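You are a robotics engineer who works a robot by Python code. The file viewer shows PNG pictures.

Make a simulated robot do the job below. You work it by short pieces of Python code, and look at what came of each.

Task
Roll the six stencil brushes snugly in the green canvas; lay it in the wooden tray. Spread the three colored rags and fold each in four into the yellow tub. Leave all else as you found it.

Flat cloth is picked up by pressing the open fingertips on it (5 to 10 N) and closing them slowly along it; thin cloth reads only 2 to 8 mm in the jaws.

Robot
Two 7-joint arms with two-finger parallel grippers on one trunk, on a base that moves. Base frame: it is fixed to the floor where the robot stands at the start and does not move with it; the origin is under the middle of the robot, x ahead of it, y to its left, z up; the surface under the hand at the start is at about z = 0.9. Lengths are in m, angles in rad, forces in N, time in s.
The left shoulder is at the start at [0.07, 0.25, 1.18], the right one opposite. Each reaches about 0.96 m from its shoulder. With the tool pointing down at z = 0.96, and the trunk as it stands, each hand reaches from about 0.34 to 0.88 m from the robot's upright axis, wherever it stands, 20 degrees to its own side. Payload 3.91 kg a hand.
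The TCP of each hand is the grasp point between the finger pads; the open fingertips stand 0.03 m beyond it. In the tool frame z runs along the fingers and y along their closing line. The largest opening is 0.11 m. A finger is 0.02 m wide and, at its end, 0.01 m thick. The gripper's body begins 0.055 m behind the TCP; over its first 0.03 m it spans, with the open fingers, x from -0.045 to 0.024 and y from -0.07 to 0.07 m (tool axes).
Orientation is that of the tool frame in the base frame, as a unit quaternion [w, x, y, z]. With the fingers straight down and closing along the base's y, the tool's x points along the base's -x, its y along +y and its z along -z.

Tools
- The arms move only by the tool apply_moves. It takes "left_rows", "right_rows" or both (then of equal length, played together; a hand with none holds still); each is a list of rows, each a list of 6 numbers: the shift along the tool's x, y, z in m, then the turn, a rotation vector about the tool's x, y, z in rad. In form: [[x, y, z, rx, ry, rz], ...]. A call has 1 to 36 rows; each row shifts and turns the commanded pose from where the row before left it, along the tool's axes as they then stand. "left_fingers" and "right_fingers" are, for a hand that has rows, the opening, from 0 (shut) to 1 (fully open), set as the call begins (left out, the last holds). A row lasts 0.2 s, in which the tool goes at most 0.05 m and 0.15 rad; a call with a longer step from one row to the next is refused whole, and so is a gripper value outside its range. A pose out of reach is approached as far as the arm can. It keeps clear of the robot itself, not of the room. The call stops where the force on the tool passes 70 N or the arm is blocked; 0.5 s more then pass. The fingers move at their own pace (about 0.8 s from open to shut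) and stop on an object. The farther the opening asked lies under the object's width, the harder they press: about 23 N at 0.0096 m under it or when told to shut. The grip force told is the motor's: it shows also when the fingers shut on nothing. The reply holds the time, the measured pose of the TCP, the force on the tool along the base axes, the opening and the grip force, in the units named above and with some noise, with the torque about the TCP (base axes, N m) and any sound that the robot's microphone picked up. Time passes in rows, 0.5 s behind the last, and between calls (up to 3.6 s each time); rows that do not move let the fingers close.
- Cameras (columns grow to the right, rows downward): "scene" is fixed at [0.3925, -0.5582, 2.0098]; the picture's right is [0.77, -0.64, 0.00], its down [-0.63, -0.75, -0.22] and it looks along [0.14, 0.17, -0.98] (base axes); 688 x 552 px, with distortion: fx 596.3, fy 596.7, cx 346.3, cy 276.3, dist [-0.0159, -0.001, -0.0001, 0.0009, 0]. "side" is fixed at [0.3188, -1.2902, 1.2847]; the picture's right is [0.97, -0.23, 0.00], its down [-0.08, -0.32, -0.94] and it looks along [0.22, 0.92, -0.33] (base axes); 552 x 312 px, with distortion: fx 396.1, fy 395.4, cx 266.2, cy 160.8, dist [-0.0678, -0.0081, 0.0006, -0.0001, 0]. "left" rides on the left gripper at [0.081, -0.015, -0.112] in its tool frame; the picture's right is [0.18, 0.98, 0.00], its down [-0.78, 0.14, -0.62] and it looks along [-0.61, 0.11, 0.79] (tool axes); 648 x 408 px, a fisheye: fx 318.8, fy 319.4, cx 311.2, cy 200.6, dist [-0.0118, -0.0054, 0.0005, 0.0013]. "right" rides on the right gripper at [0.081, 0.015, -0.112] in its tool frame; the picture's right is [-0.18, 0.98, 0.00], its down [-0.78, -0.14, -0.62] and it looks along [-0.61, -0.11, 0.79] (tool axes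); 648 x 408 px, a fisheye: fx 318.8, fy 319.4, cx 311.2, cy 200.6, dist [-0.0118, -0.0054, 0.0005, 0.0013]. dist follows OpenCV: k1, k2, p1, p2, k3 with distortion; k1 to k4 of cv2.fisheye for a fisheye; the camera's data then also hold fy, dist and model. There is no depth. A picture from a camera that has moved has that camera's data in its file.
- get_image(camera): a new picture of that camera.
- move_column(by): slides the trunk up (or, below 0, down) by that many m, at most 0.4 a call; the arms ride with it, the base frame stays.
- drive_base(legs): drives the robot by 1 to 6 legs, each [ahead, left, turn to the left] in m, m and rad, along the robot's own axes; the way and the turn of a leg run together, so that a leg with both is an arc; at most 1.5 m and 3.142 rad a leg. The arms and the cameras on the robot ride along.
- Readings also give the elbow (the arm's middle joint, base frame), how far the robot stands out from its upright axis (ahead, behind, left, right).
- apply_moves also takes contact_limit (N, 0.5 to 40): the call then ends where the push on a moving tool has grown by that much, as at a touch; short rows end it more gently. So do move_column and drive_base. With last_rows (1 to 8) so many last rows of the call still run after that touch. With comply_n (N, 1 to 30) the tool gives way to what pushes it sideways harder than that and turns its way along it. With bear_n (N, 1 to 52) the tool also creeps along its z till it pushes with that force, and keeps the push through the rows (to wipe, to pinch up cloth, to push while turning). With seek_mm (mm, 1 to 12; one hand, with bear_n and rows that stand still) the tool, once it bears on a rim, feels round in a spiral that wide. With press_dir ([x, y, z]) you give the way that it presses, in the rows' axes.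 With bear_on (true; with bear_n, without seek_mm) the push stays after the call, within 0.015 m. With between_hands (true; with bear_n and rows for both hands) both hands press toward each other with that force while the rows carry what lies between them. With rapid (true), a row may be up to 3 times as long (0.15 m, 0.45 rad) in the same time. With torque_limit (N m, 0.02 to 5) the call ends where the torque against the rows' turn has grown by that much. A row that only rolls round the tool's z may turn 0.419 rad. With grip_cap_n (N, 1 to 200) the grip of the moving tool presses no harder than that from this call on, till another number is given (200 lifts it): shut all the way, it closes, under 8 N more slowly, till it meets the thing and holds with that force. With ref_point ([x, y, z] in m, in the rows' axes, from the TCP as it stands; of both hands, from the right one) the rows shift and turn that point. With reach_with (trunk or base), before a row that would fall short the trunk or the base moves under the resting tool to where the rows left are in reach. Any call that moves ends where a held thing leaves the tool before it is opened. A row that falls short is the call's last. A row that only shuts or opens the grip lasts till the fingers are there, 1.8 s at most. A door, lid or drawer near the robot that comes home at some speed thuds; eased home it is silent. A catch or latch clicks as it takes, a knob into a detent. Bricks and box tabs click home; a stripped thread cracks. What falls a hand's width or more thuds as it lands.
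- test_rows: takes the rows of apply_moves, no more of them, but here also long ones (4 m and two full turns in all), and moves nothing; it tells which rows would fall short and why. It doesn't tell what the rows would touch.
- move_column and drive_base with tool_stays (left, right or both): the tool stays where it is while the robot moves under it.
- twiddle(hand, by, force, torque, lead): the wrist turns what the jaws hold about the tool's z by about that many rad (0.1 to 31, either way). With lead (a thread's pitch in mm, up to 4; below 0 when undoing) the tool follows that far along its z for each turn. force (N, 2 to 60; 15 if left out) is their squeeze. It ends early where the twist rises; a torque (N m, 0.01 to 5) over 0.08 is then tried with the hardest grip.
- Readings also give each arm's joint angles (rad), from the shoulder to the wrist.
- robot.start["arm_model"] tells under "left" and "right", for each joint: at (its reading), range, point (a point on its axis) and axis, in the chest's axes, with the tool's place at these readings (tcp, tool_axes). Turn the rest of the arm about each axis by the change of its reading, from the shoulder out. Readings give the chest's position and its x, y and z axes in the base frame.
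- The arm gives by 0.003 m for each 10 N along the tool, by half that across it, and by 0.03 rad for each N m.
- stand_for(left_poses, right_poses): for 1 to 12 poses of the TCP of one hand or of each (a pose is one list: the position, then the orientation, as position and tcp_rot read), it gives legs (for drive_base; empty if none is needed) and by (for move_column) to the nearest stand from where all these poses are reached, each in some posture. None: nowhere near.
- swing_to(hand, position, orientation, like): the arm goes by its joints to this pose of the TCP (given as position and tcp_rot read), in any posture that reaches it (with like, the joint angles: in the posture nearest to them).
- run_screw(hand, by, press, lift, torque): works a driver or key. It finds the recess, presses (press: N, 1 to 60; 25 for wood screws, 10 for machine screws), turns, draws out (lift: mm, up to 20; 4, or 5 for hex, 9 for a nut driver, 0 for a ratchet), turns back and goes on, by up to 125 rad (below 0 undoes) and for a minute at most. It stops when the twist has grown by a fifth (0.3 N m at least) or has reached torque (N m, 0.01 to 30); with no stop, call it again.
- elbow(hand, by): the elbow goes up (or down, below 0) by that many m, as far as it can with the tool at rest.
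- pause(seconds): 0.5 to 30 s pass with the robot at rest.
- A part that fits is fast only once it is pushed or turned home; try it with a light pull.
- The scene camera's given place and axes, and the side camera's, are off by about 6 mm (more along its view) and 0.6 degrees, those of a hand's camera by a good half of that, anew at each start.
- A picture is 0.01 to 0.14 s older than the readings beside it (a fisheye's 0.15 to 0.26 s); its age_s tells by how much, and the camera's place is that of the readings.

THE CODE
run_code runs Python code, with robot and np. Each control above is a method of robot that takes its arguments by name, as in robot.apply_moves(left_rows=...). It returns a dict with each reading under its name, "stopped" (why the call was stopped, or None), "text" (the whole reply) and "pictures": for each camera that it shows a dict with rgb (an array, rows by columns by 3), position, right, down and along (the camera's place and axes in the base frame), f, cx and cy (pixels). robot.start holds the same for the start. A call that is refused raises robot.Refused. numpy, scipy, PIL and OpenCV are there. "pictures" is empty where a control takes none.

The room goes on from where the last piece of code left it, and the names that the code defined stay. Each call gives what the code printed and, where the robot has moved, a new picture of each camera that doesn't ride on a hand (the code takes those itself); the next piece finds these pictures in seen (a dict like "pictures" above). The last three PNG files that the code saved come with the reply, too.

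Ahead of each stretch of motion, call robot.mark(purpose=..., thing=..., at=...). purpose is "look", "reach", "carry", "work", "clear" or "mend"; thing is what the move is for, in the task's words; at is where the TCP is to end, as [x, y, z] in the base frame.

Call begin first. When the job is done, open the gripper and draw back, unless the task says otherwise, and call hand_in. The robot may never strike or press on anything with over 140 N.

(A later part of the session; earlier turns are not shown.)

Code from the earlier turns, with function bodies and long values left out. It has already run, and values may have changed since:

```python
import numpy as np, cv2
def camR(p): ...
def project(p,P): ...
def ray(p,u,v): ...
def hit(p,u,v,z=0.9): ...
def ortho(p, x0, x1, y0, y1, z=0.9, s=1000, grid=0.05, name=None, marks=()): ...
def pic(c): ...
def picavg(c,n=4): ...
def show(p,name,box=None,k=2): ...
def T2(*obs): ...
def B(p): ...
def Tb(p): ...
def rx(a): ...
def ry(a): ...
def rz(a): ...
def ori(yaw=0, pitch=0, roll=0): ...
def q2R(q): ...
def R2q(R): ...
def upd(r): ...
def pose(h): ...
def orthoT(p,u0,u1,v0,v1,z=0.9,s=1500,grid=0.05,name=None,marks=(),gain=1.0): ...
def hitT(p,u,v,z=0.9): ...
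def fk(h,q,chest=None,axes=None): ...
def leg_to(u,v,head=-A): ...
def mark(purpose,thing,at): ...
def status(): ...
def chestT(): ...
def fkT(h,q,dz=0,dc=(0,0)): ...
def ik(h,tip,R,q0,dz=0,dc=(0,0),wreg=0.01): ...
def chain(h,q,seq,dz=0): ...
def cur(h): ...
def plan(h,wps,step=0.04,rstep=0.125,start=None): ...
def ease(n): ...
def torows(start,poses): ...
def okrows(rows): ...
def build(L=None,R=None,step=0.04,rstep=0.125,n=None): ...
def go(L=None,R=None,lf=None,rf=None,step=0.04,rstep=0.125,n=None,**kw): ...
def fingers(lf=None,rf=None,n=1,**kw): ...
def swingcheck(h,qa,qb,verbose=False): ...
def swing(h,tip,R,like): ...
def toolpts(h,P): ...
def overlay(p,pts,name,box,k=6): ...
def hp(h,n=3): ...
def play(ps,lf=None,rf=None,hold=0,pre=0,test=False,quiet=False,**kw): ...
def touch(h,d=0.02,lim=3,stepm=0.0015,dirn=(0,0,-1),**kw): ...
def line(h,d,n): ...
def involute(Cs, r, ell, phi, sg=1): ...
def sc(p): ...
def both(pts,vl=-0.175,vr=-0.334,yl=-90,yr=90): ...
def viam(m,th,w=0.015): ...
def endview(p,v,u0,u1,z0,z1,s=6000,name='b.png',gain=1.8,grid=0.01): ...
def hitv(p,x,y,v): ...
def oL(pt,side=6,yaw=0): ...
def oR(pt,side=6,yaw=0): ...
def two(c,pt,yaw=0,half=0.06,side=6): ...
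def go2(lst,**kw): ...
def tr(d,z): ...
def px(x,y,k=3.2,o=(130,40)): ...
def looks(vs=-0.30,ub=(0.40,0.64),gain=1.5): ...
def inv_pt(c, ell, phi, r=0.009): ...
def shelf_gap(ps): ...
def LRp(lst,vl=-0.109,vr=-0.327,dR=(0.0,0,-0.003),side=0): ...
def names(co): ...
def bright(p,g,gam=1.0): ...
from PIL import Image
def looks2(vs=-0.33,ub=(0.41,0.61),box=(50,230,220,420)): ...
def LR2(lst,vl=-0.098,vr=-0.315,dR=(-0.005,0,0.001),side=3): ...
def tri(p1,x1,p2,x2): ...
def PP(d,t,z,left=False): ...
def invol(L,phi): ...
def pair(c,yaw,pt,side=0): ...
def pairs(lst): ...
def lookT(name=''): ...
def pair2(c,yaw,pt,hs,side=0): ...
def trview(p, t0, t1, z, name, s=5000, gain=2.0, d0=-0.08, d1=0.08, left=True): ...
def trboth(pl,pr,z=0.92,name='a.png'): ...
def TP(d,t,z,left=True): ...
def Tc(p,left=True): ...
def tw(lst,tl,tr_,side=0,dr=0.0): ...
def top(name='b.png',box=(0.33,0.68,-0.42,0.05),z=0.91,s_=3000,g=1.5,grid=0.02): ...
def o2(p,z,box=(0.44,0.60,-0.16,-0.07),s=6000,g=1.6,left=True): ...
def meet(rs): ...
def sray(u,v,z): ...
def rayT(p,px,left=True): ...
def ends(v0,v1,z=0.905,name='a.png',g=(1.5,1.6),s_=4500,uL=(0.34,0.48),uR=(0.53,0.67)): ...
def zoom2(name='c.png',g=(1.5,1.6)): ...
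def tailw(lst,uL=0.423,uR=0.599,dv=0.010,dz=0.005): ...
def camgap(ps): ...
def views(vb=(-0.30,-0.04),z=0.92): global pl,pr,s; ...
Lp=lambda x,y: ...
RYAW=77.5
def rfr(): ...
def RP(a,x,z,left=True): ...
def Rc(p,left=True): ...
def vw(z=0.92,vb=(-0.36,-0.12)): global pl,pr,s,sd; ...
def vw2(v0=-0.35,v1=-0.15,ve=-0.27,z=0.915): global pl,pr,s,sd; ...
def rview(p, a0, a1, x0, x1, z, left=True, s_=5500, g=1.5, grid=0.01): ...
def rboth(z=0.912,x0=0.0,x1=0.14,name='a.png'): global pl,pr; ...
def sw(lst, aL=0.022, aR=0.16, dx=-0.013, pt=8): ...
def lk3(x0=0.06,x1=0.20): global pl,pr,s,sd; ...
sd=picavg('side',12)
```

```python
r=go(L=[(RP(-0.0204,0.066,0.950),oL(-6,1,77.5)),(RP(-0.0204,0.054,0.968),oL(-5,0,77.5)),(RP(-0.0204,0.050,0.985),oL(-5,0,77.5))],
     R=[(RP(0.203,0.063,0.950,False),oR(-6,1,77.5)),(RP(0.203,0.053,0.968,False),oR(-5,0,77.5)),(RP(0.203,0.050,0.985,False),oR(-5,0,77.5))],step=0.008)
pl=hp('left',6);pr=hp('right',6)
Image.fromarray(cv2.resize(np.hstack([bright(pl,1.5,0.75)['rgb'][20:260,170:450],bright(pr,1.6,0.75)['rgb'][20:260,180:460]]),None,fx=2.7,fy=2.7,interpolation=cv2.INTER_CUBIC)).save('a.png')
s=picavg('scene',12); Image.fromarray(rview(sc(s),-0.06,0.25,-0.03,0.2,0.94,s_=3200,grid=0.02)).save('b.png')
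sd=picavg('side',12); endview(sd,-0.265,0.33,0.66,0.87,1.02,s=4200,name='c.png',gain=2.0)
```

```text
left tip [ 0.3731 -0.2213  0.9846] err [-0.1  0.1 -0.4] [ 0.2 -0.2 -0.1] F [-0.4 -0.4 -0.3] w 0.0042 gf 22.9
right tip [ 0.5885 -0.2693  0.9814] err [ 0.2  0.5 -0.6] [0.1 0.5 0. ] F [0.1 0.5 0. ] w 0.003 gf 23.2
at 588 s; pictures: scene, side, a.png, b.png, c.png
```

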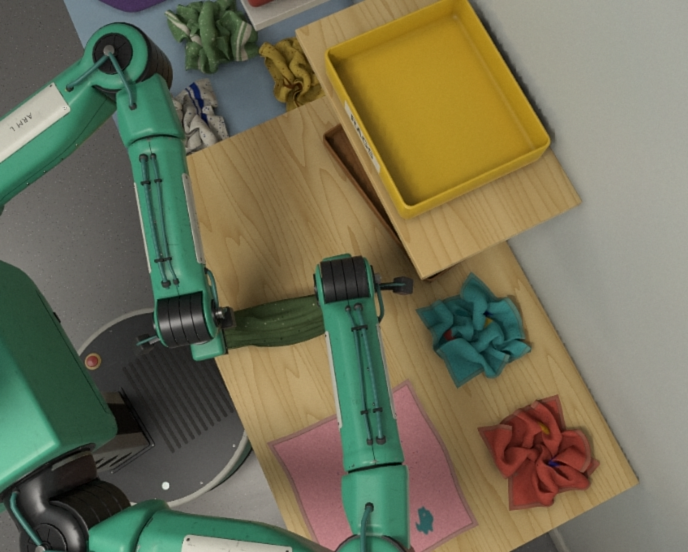

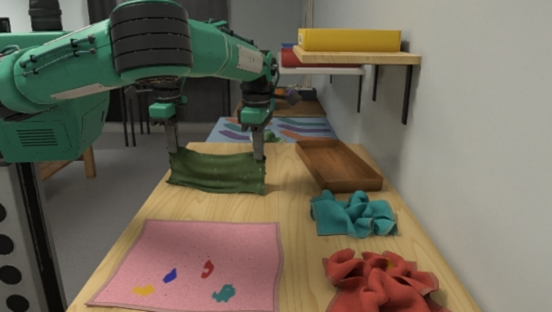

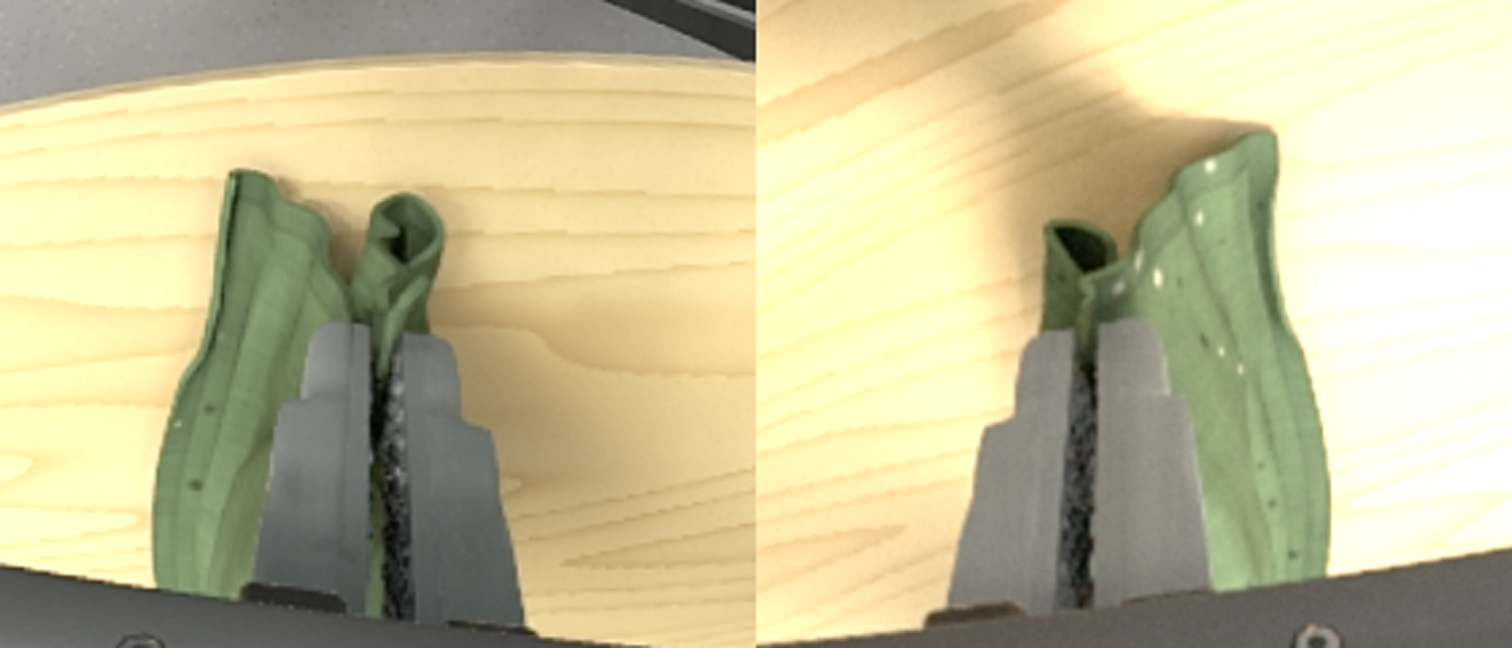

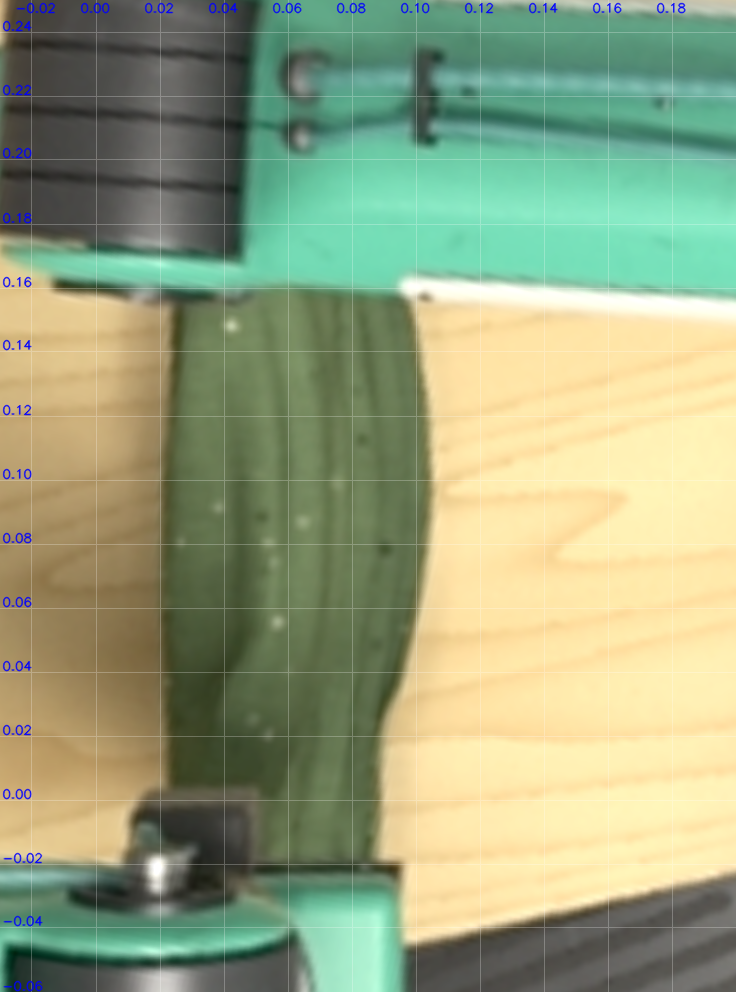

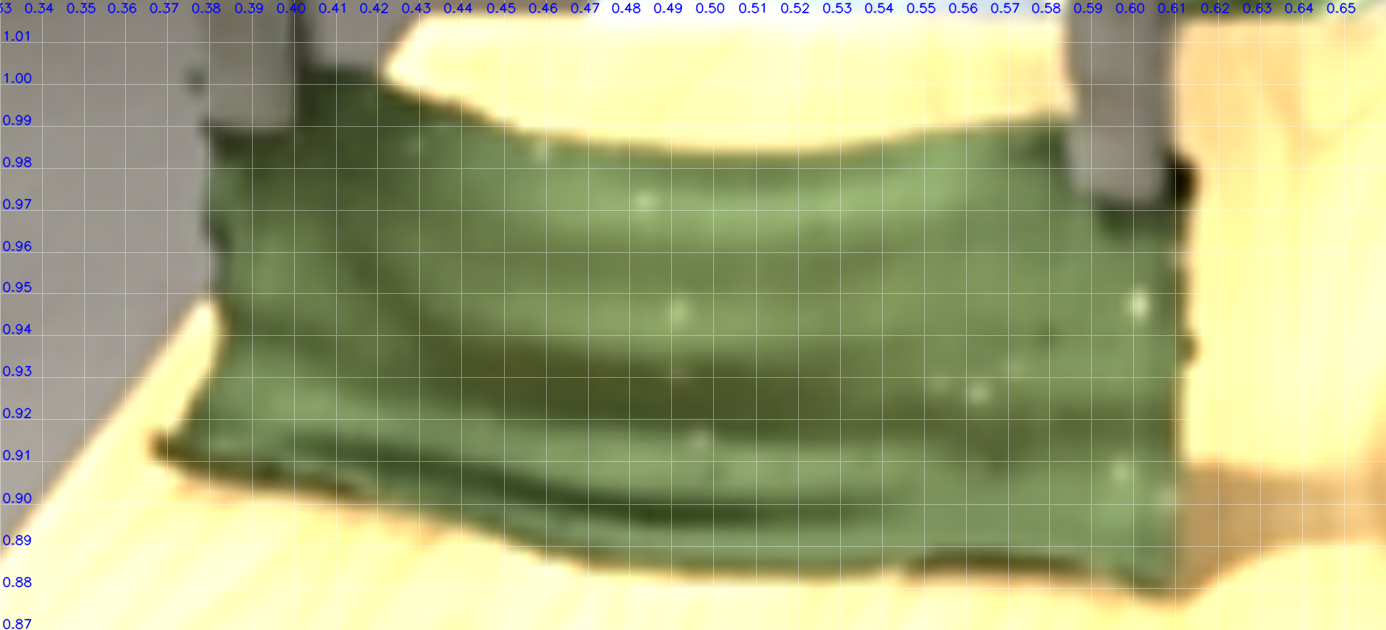

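```python
def hh(lst,aL=-0.0204,aR=0.203,sd_=0):
    return dict(L=[(RP(aL+da,x,z),oL(pt,sd_,RYAW)) for da,x,z,pt in lst],R=[(RP(aR+da,x,z,False),oR(pt,sd_,RYAW)) for da,x,z,pt in lst])
path=hh([(0.016,0.034,0.975,-2),(0.02,0.014,0.958,2),(0.02,-0.012,0.939,6),(0.02,-0.031,0.925,10),(0.02,-0.037,0.919,10)])
rows,ps=build(path['L'],path['R'],0.009,0.06); print(len(ps['left']),camgap(ps['right']).min())
mark('work','green canvas roll: roll it on half a turn',path['L'][-1][0])
r=go(**path,step=0.009,rstep=0.06)
def lk4(x0=-0.06,x1=0.09,da=0.02,ve=-0.22):
    global pl,pr,s,sd
    pl=hp('left',6);pr=hp('right',6)
    Image.fromarray(np.hstack([rview(pl,-0.06+da,0.05+da,x0,x1,0.912,s_=5000),rview(pr,0.14+da,0.25+da,x0,x1,0.912,False,g=1.6,s_=5000)])).save('a.png')
    s=picavg('scene',12); Image.fromarray(rview(sc(s),-0.06+da,0.25+da,x0-0.03,x1+0.03,0.915,s_=3200,grid=0.02)).save('b.png')
    sd=picavg('side',12); endview(sd,ve,0.35,0.68,0.86,1.0,s=4200,name='c.png',gain=1.8)
lk4()
```

```text
14 0.089
left tip [ 0.4107 -0.1394  0.921 ] err [-0.9  1.4  2. ] [-0.4 -0.4  0.2] F [ 0.3 -0.4  5. ] w 0.004 gf 22.6
right tip [ 0.6263 -0.1886  0.9173] err [-0.5  0.6  1.3] [ 0.2 -0.3 -0. ] F [-1.2  0.7  2.9] w 0.003 gf 22.7
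at 592 s; pictures: scene, side, a.png, b.png, c.png
```

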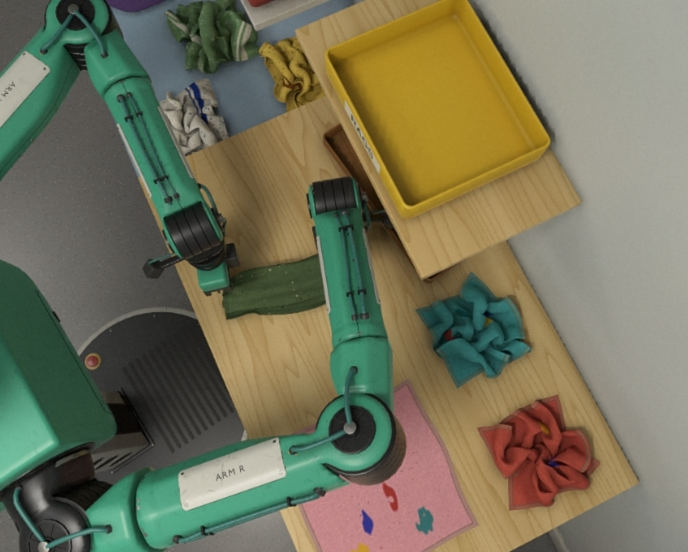

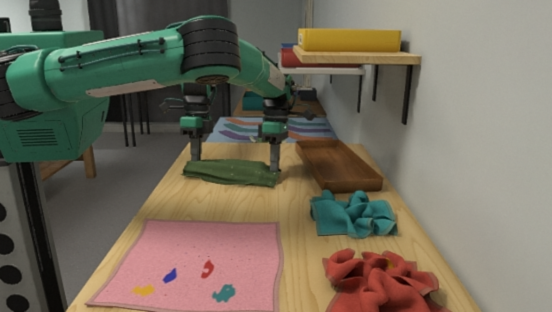

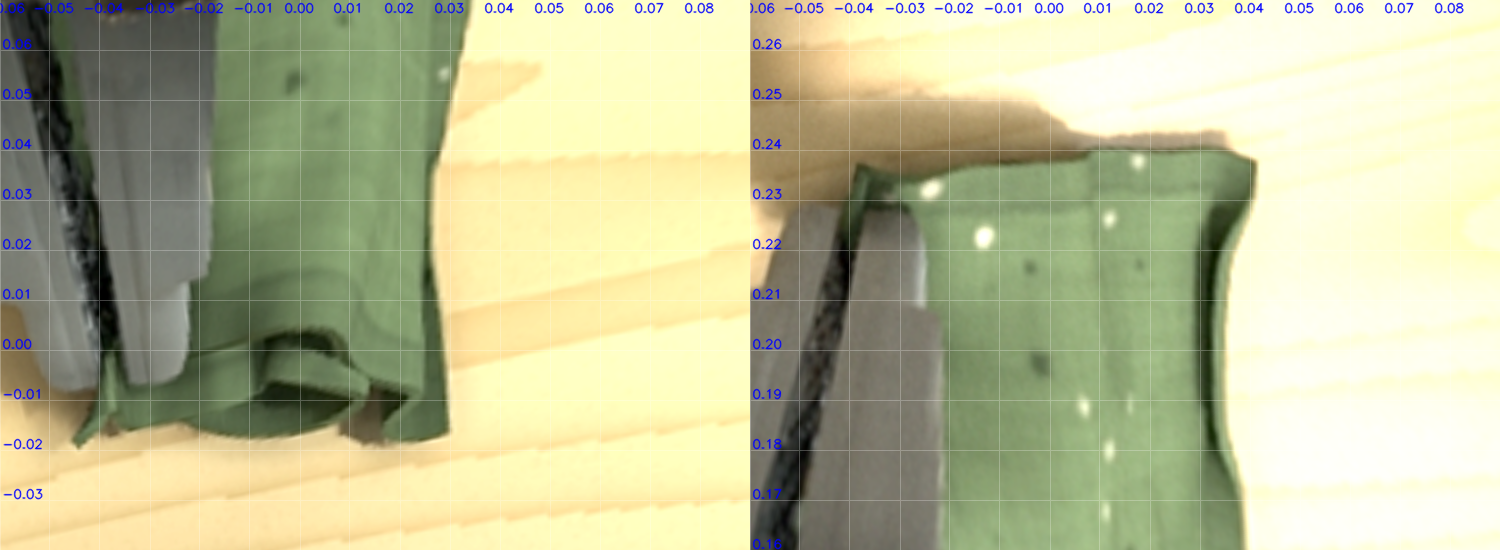

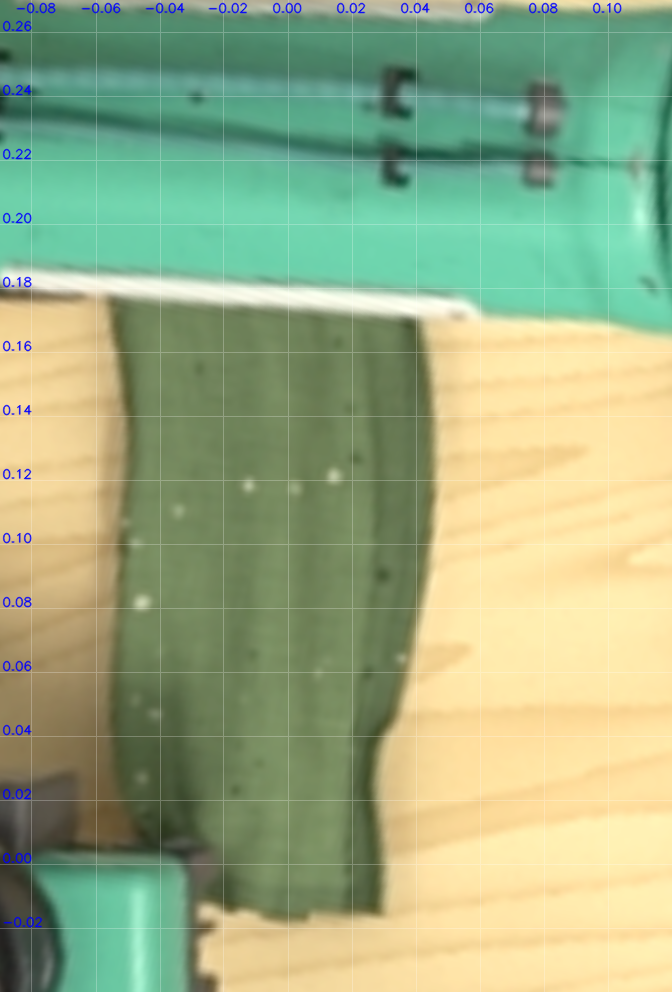

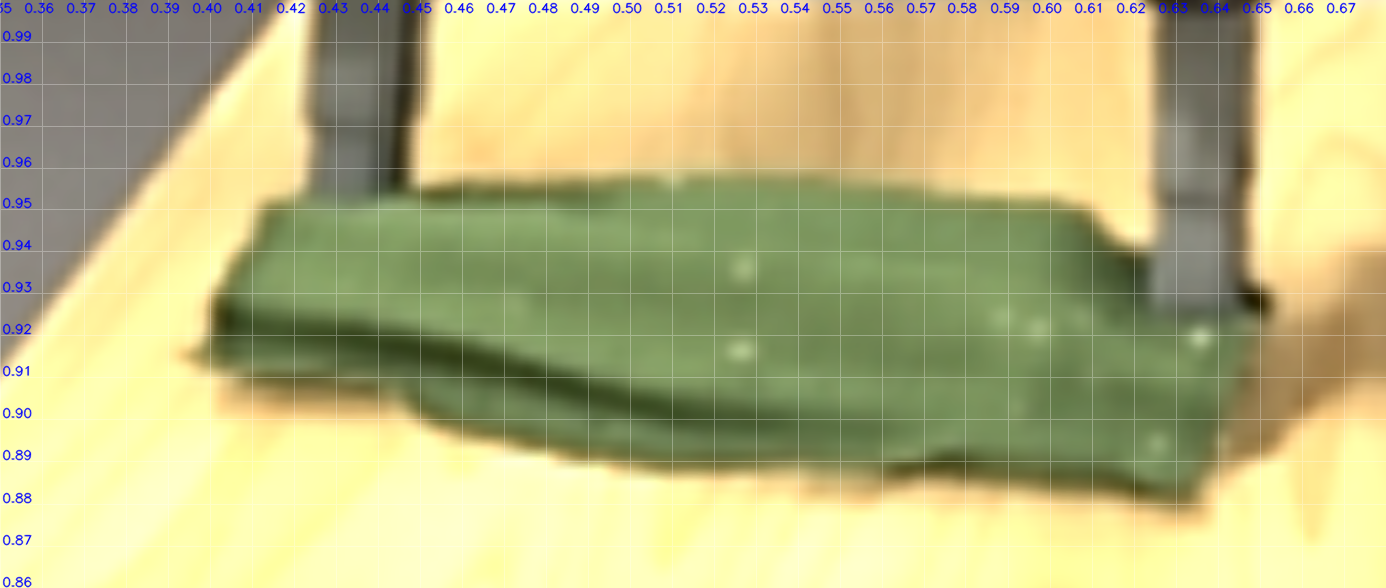

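```python
mark('reach','green canvas roll: both ends at the tail',RP(0.0,0.02,0.95))
r=play({'left':line('left',(0,0,0.004),1),'right':line('right',(0,0,0.003),1)},lf=0.014,rf=0.014,hold=1)
r=go(**hh([(0.018,-0.039,0.940,10),(0.018,-0.032,0.956,7),(0.018,-0.012,0.960,2)],aL=-0.022,aR=0.207,sd_=3),step=0.015,rstep=0.1)
r=go(**hh([(0.018,0.015,0.955,-4)],aL=-0.022,aR=0.207,sd_=4),lf=0.046,rf=0.046,step=0.015,rstep=0.1)
lk4(-0.08,0.07)
zoom2('d.png')
```

```text
left tip [ 0.411  -0.1405  0.9231] err [ 0.3 -1.1 -1.9] [ 0.2  0.6 -0.1] F [-0.  -0.3  0.7] w 0.0141 gf 0.1
right tip [ 0.627  -0.1897  0.9191] err [ 0.7 -1.2 -1.3] [-0.5  0.2 -0. ] F [-0.2  0.6  0.4] w 0.0141 gf 0.1
left tip [ 0.4029 -0.165   0.9593] err [ 0.2 -0.6 -0.7] [ 0.  -0.2  0.2] F [-0.4 -0.2  0.4] w 0.0141 gf 0.1
right tip [ 0.6229 -0.2148  0.9568] err [-0.4 -0.8 -0.2] [ 0.1 -0.3  0.1] F [-0.1  0.5  0.7] w 0.0141 gf 0.0
left tip [ 0.3962 -0.1907  0.9553] err [-0.7  0.1  0.3] [ 0.  -0.2  0.1] F [-0.2 -0.4  0.4] w 0.0461 gf 0.0
right tip [ 0.6177 -0.2398  0.9519] err [ 0.3  0.5 -0.1] [-0.1 -0.1  0. ] F [-0.1  0.7  1. ] w 0.0461 gf 0.0
at 596 s; pictures: scene, side, b.png, c.png, d.png
```

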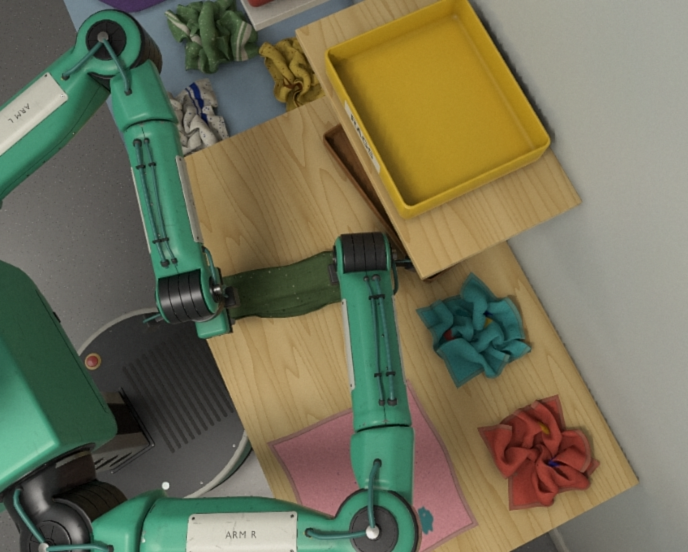

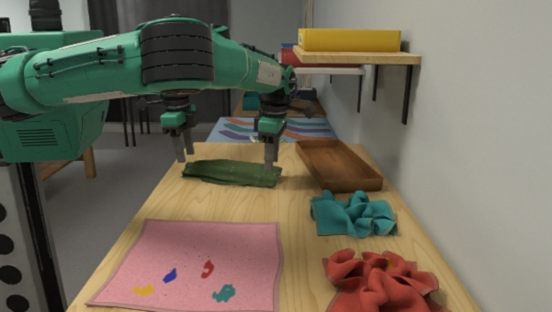

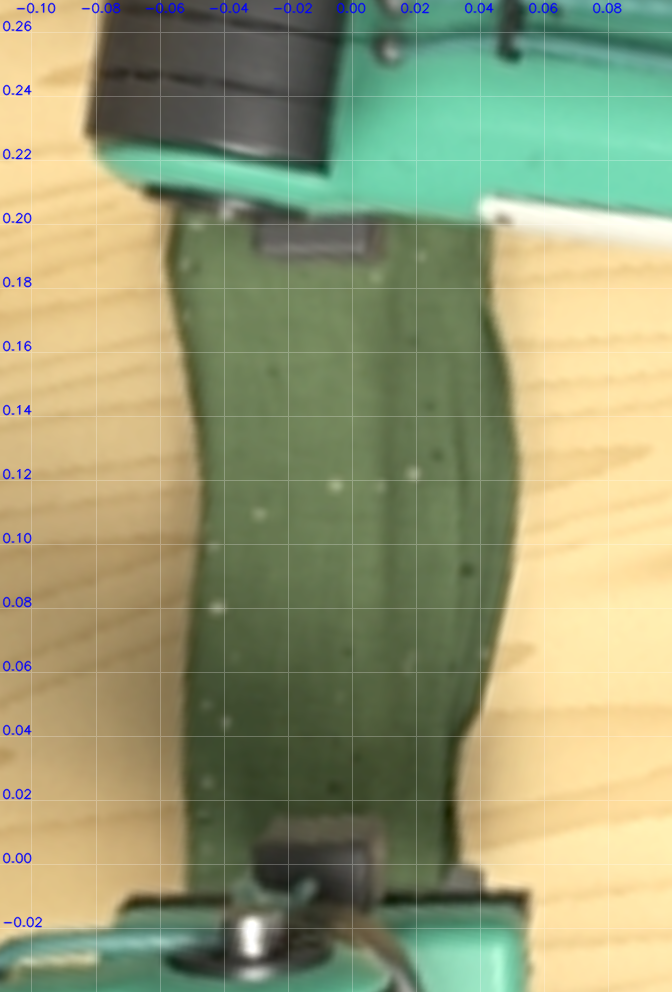

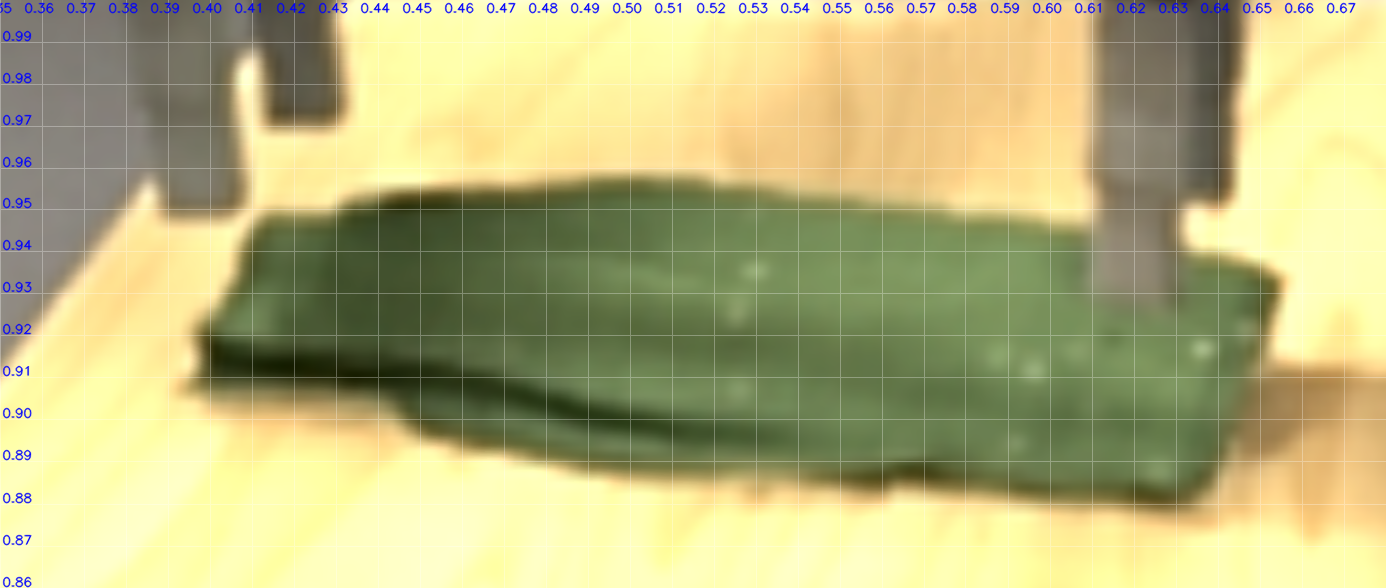

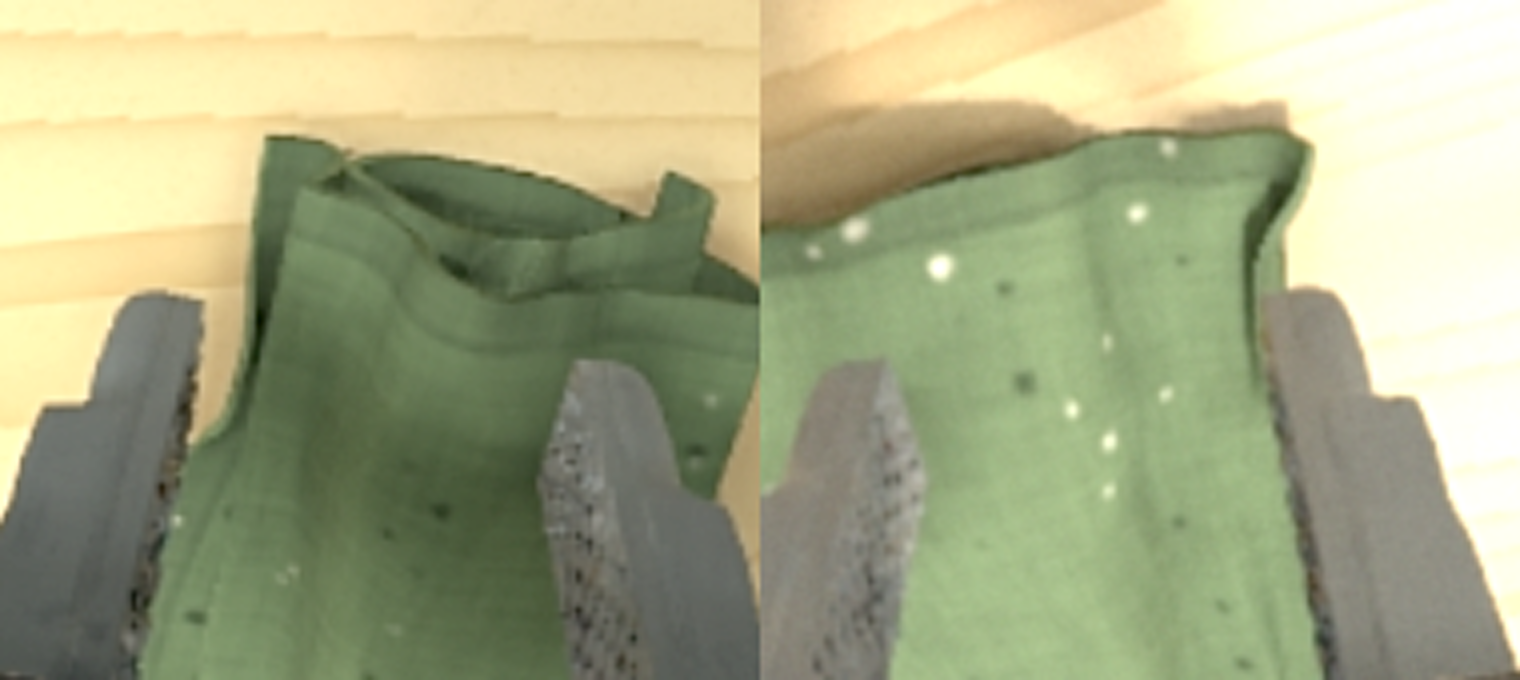

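View /tmp/a.png

```text
The path /tmp/a.png does not exist. Please provide a valid path.
```

```python
import os; print(os.getcwd())
Image.fromarray(np.hstack([rview(pl,-0.04,0.07,-0.08,0.07,0.912,s_=5000),rview(pr,0.16,0.27,-0.08,0.07,0.912,False,g=1.6,s_=5000)])).save('a.png')
show(bright(pl,1.5,0.75),'b.png',(220,70,440,230),6)
show(bright(pr,1.5,0.75),'c.png',(180,70,400,230),6)
```

```text
/workdir/runs/start0
at 596 s; pictures: a.png, b.png, c.png
```

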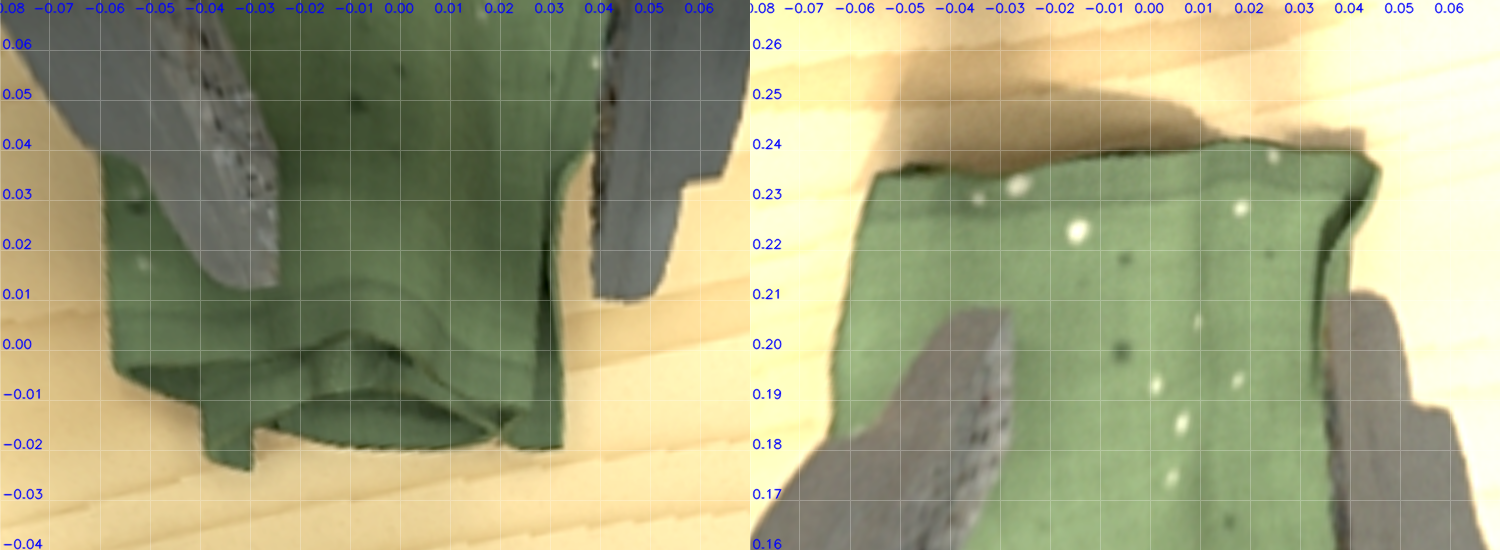

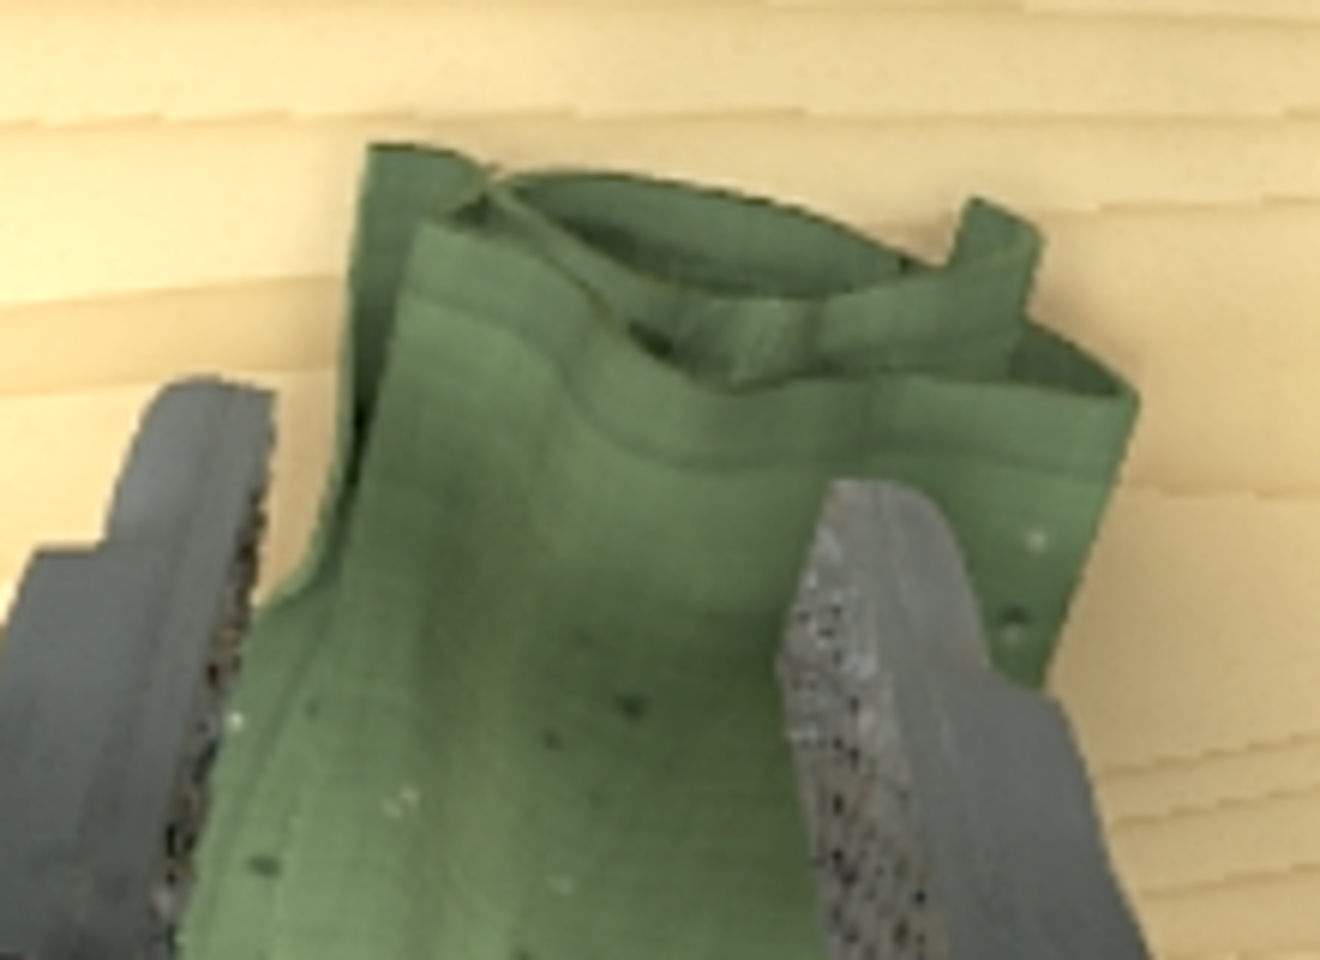

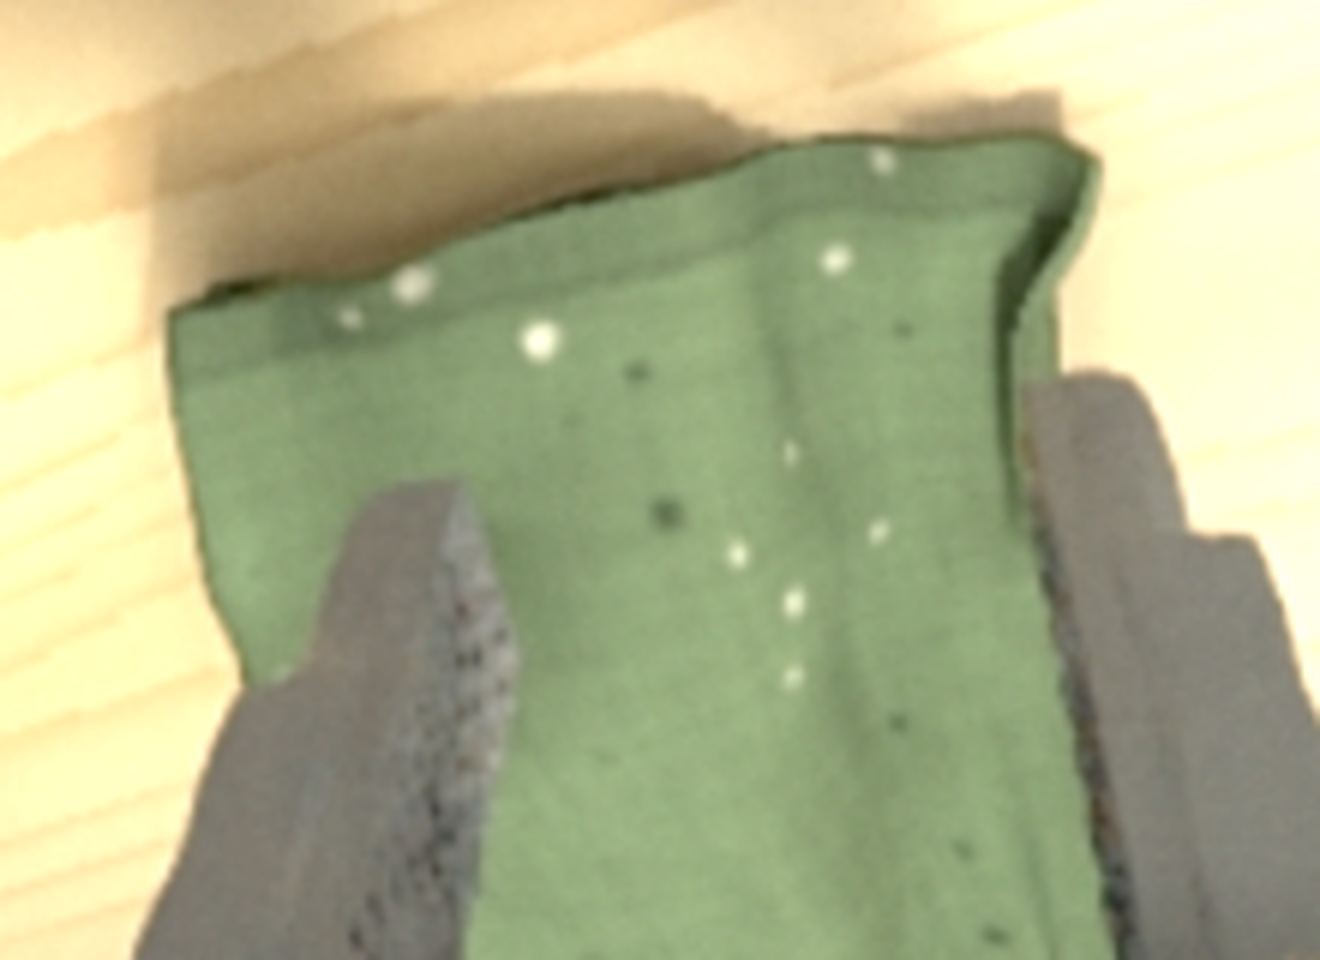

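```python
r=go(L=[(RP(-0.002,0.018,0.935),oL(-6,2,77.5)),(RP(-0.002,0.018,0.913),oL(-6,2,77.5))],R=[(RP(0.225,0.020,0.935,False),oR(-6,2,77.5)),(RP(0.225,0.020,0.9135,False),oR(-6,1,77.5))],lf=0.040,rf=0.056,step=0.010,contact_limit=4)
if not r['stopped']:
    r=play({'left':line('left',(0,0,-0.008),4),'right':line('right',(0,0,-0.008),4)},contact_limit=3)
print(Rc(pose('left')[0]).round(4),Rc(pose('right')[0],False).round(4))
def rb2(z=0.908,x0=-0.08,x1=0.07):
    global pl,pr,sd
    pl=hp('left',6);pr=hp('right',6)
    Image.fromarray(np.hstack([rview(pl,-0.04,0.07,x0,x1,z,s_=5000),rview(pr,0.16,0.27,x0,x1,z,False,g=1.6,s_=5000)])).save('a.png')
    zoom2('b.png')
    sd=picavg('side',12); endview(sd,-0.22,0.35,0.68,0.86,1.0,s=4200,name='c.png',gain=1.8)
rb2()
```

```text
left tip [ 0.3985 -0.1941  0.9131] err [0.3 0.  0.1] [-0.2 -0.1 -0. ] F [-0.2 -0.4  0.3] w 0.04 gf 0.0
right tip [ 0.6163 -0.2453  0.9109] err [-0.1 -0.   0.4] [ 0.   0.1 -0.1] F [0.2 0.6 0.5] w 0.0562 gf 0.0
left tip [ 0.3988 -0.1942  0.9066] err [ 0.3 -0.1  1.5] [0. 0. 0.] F [-0.3 -0.3  0.8] w 0.04 gf 0.0
right tip [ 0.6158 -0.2447  0.9039] err [-0.5  0.5  1. ] [-0.1 -0.  -0. ] F [-0.1  0.4  1.2] w 0.0562 gf 0.1
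STOP: stopped in row 4 (right hand): the force on the tool changed by as much as was asked; the commanded pose now lies on the row's line, as far along as the tool got ["stopped in row 4 (right hand): the force on the tool changed by as much as was asked; the commanded pose now lies on the row's line, as far along as the tool got"]
[-0.0013  0.0179  0.9066] [0.2244 0.0196 0.9069]
at 600 s; pictures: scene, side, a.png, b.png, c.png
```

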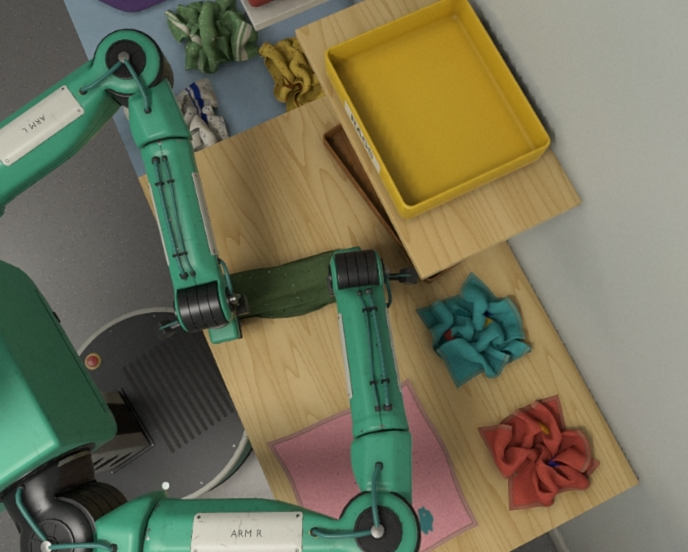

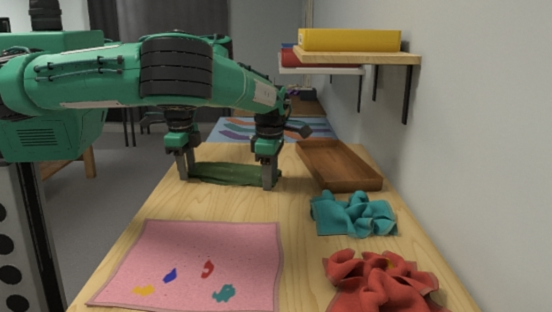

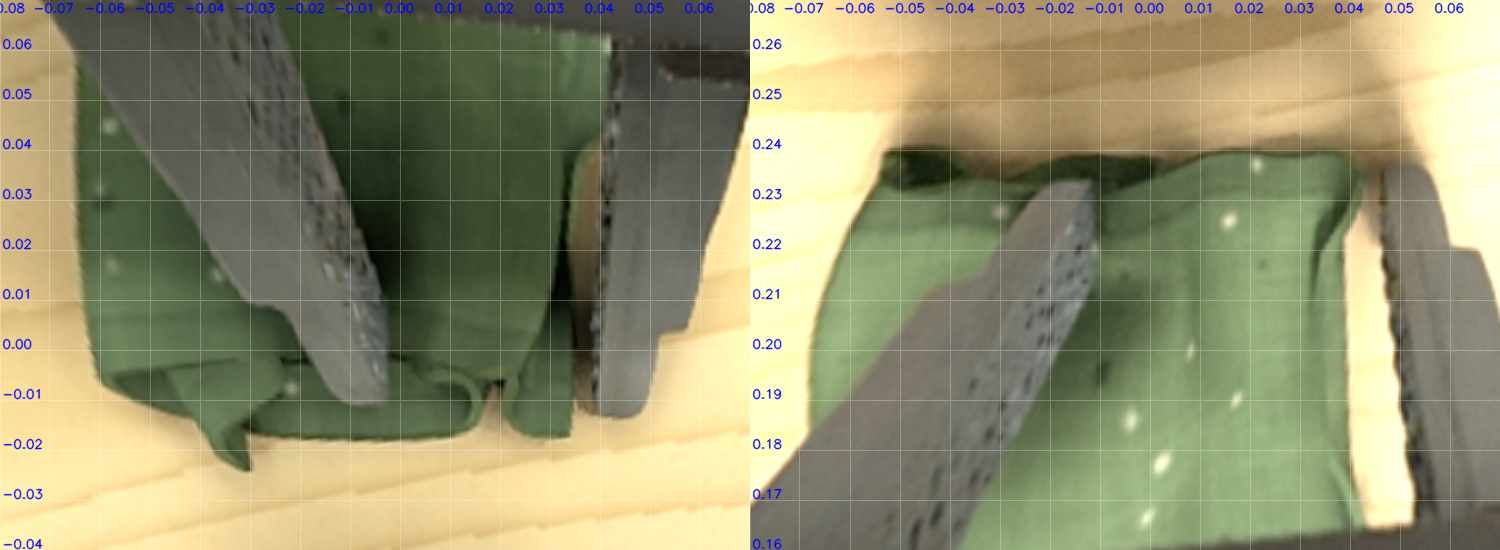

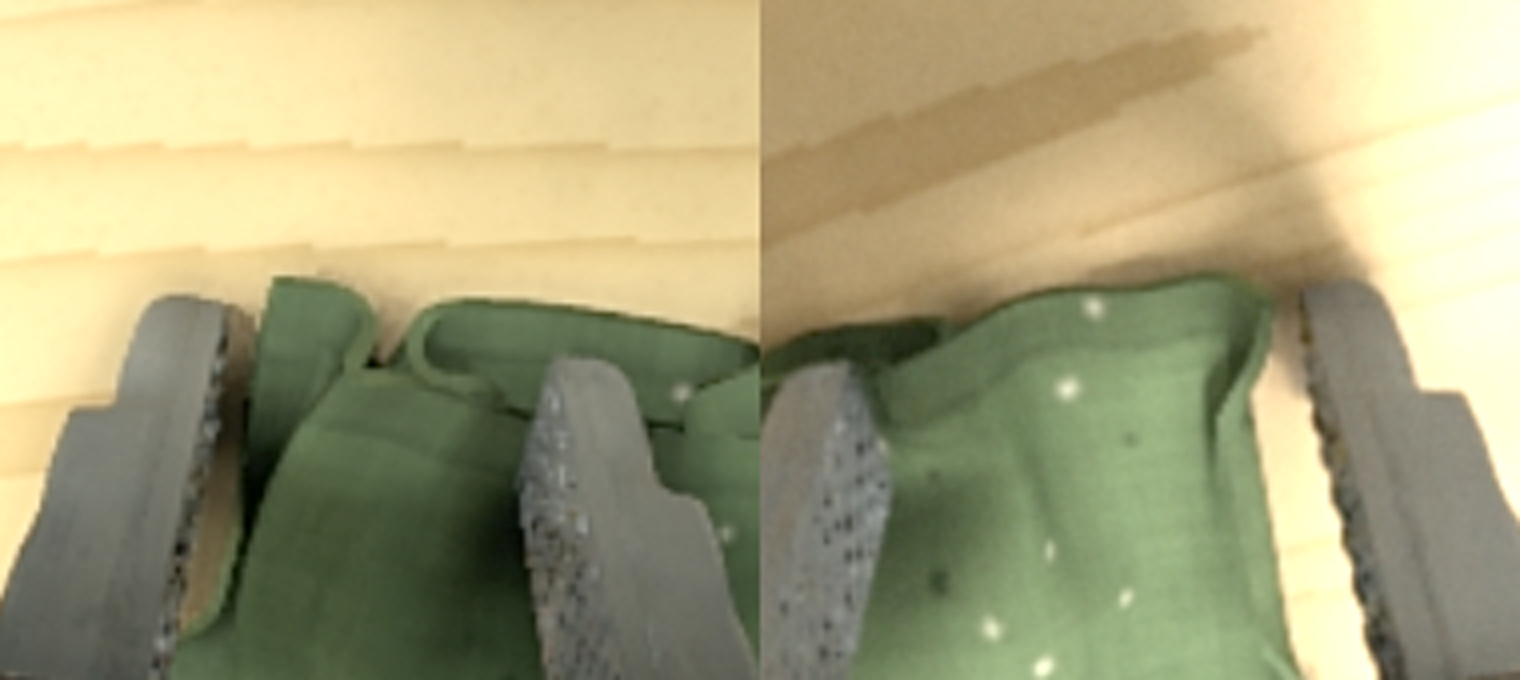

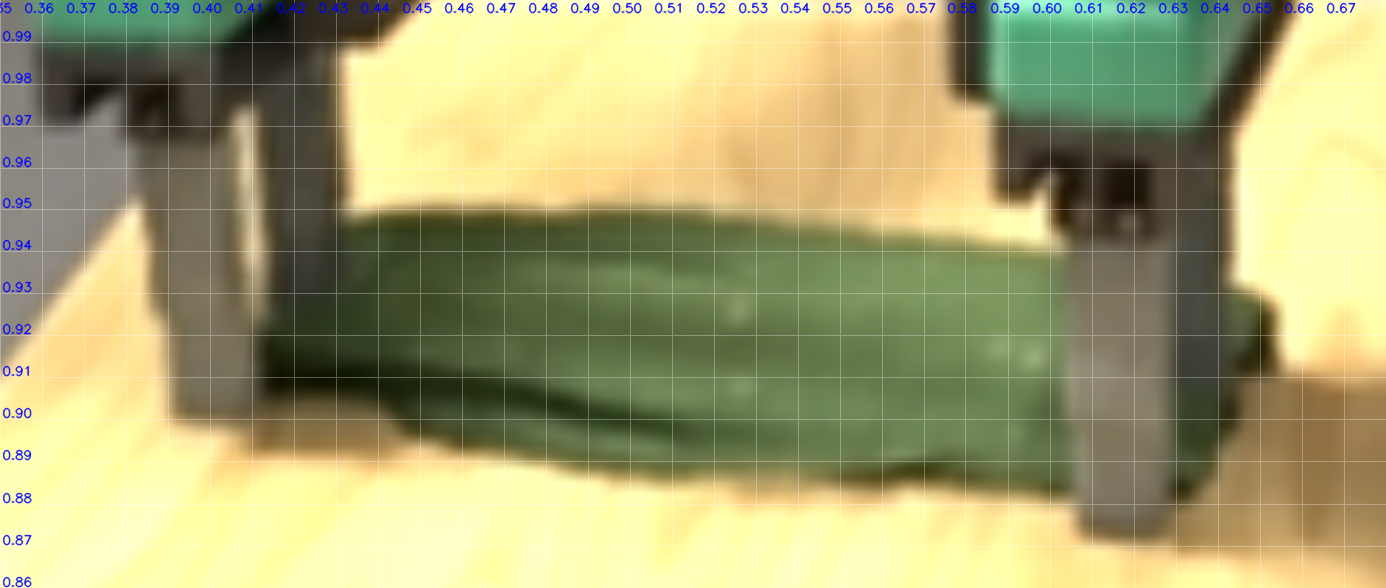

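```python
r=play({'left':[cur('left')]*2,'right':[cur('right')]*2},bear_n=5)
ah,ch=rfr(); n=18
pL,_=cur('left'); pR,_=cur('right')
fL=lambda i:min(1,(i+1)/12); fR=lambda i:(i+1)/18
ps={'left':[(pL-ch*0.012*fL(i),oL(-6-7*fL(i),2,77.5)) for i in range(n)],'right':[(pR-ch*0.020*fR(i),oR(-6-7*fR(i),1,77.5)) for i in range(n)]}
r=play(ps,lf=0,rf=0,bear_n=5,grip_cap_n=7.8,hold=2)
print(Rc(pose('left')[0]).round(4),Rc(pose('right')[0],False).round(4))
rb2()
```

```text
left tip [ 0.3982 -0.1941  0.9054] err [-0.6  0.1 -1.2] [-0.2  0.1 -0.1] F [-0.6 -0.7  4.8] w 0.04 gf 0.1
right tip [ 0.6159 -0.2448  0.9038] err [ 0.1 -0.1 -0.1] [ 0.  -0.1 -0. ] F [-0.5  1.   5.6] w 0.0558 gf 0.0
left tip [ 0.4013 -0.1818  0.9064] err [0.6 0.6 1.1] [ 0.2 -0.1  0.1] F [ 0.1 -0.5  4.5] w 0.0051 gf 8.5
right tip [ 0.6198 -0.2245  0.9032] err [-0.4  0.8 -0.6] [ 0.2  0.4 -0.1] F [-0.4  0.3  2.8] w 0.0058 gf 9.4
[-0.0016  0.0052  0.9064] [ 0.2239 -0.001   0.9062]
at 605 s; pictures: scene, side, a.png, b.png, c.png
```

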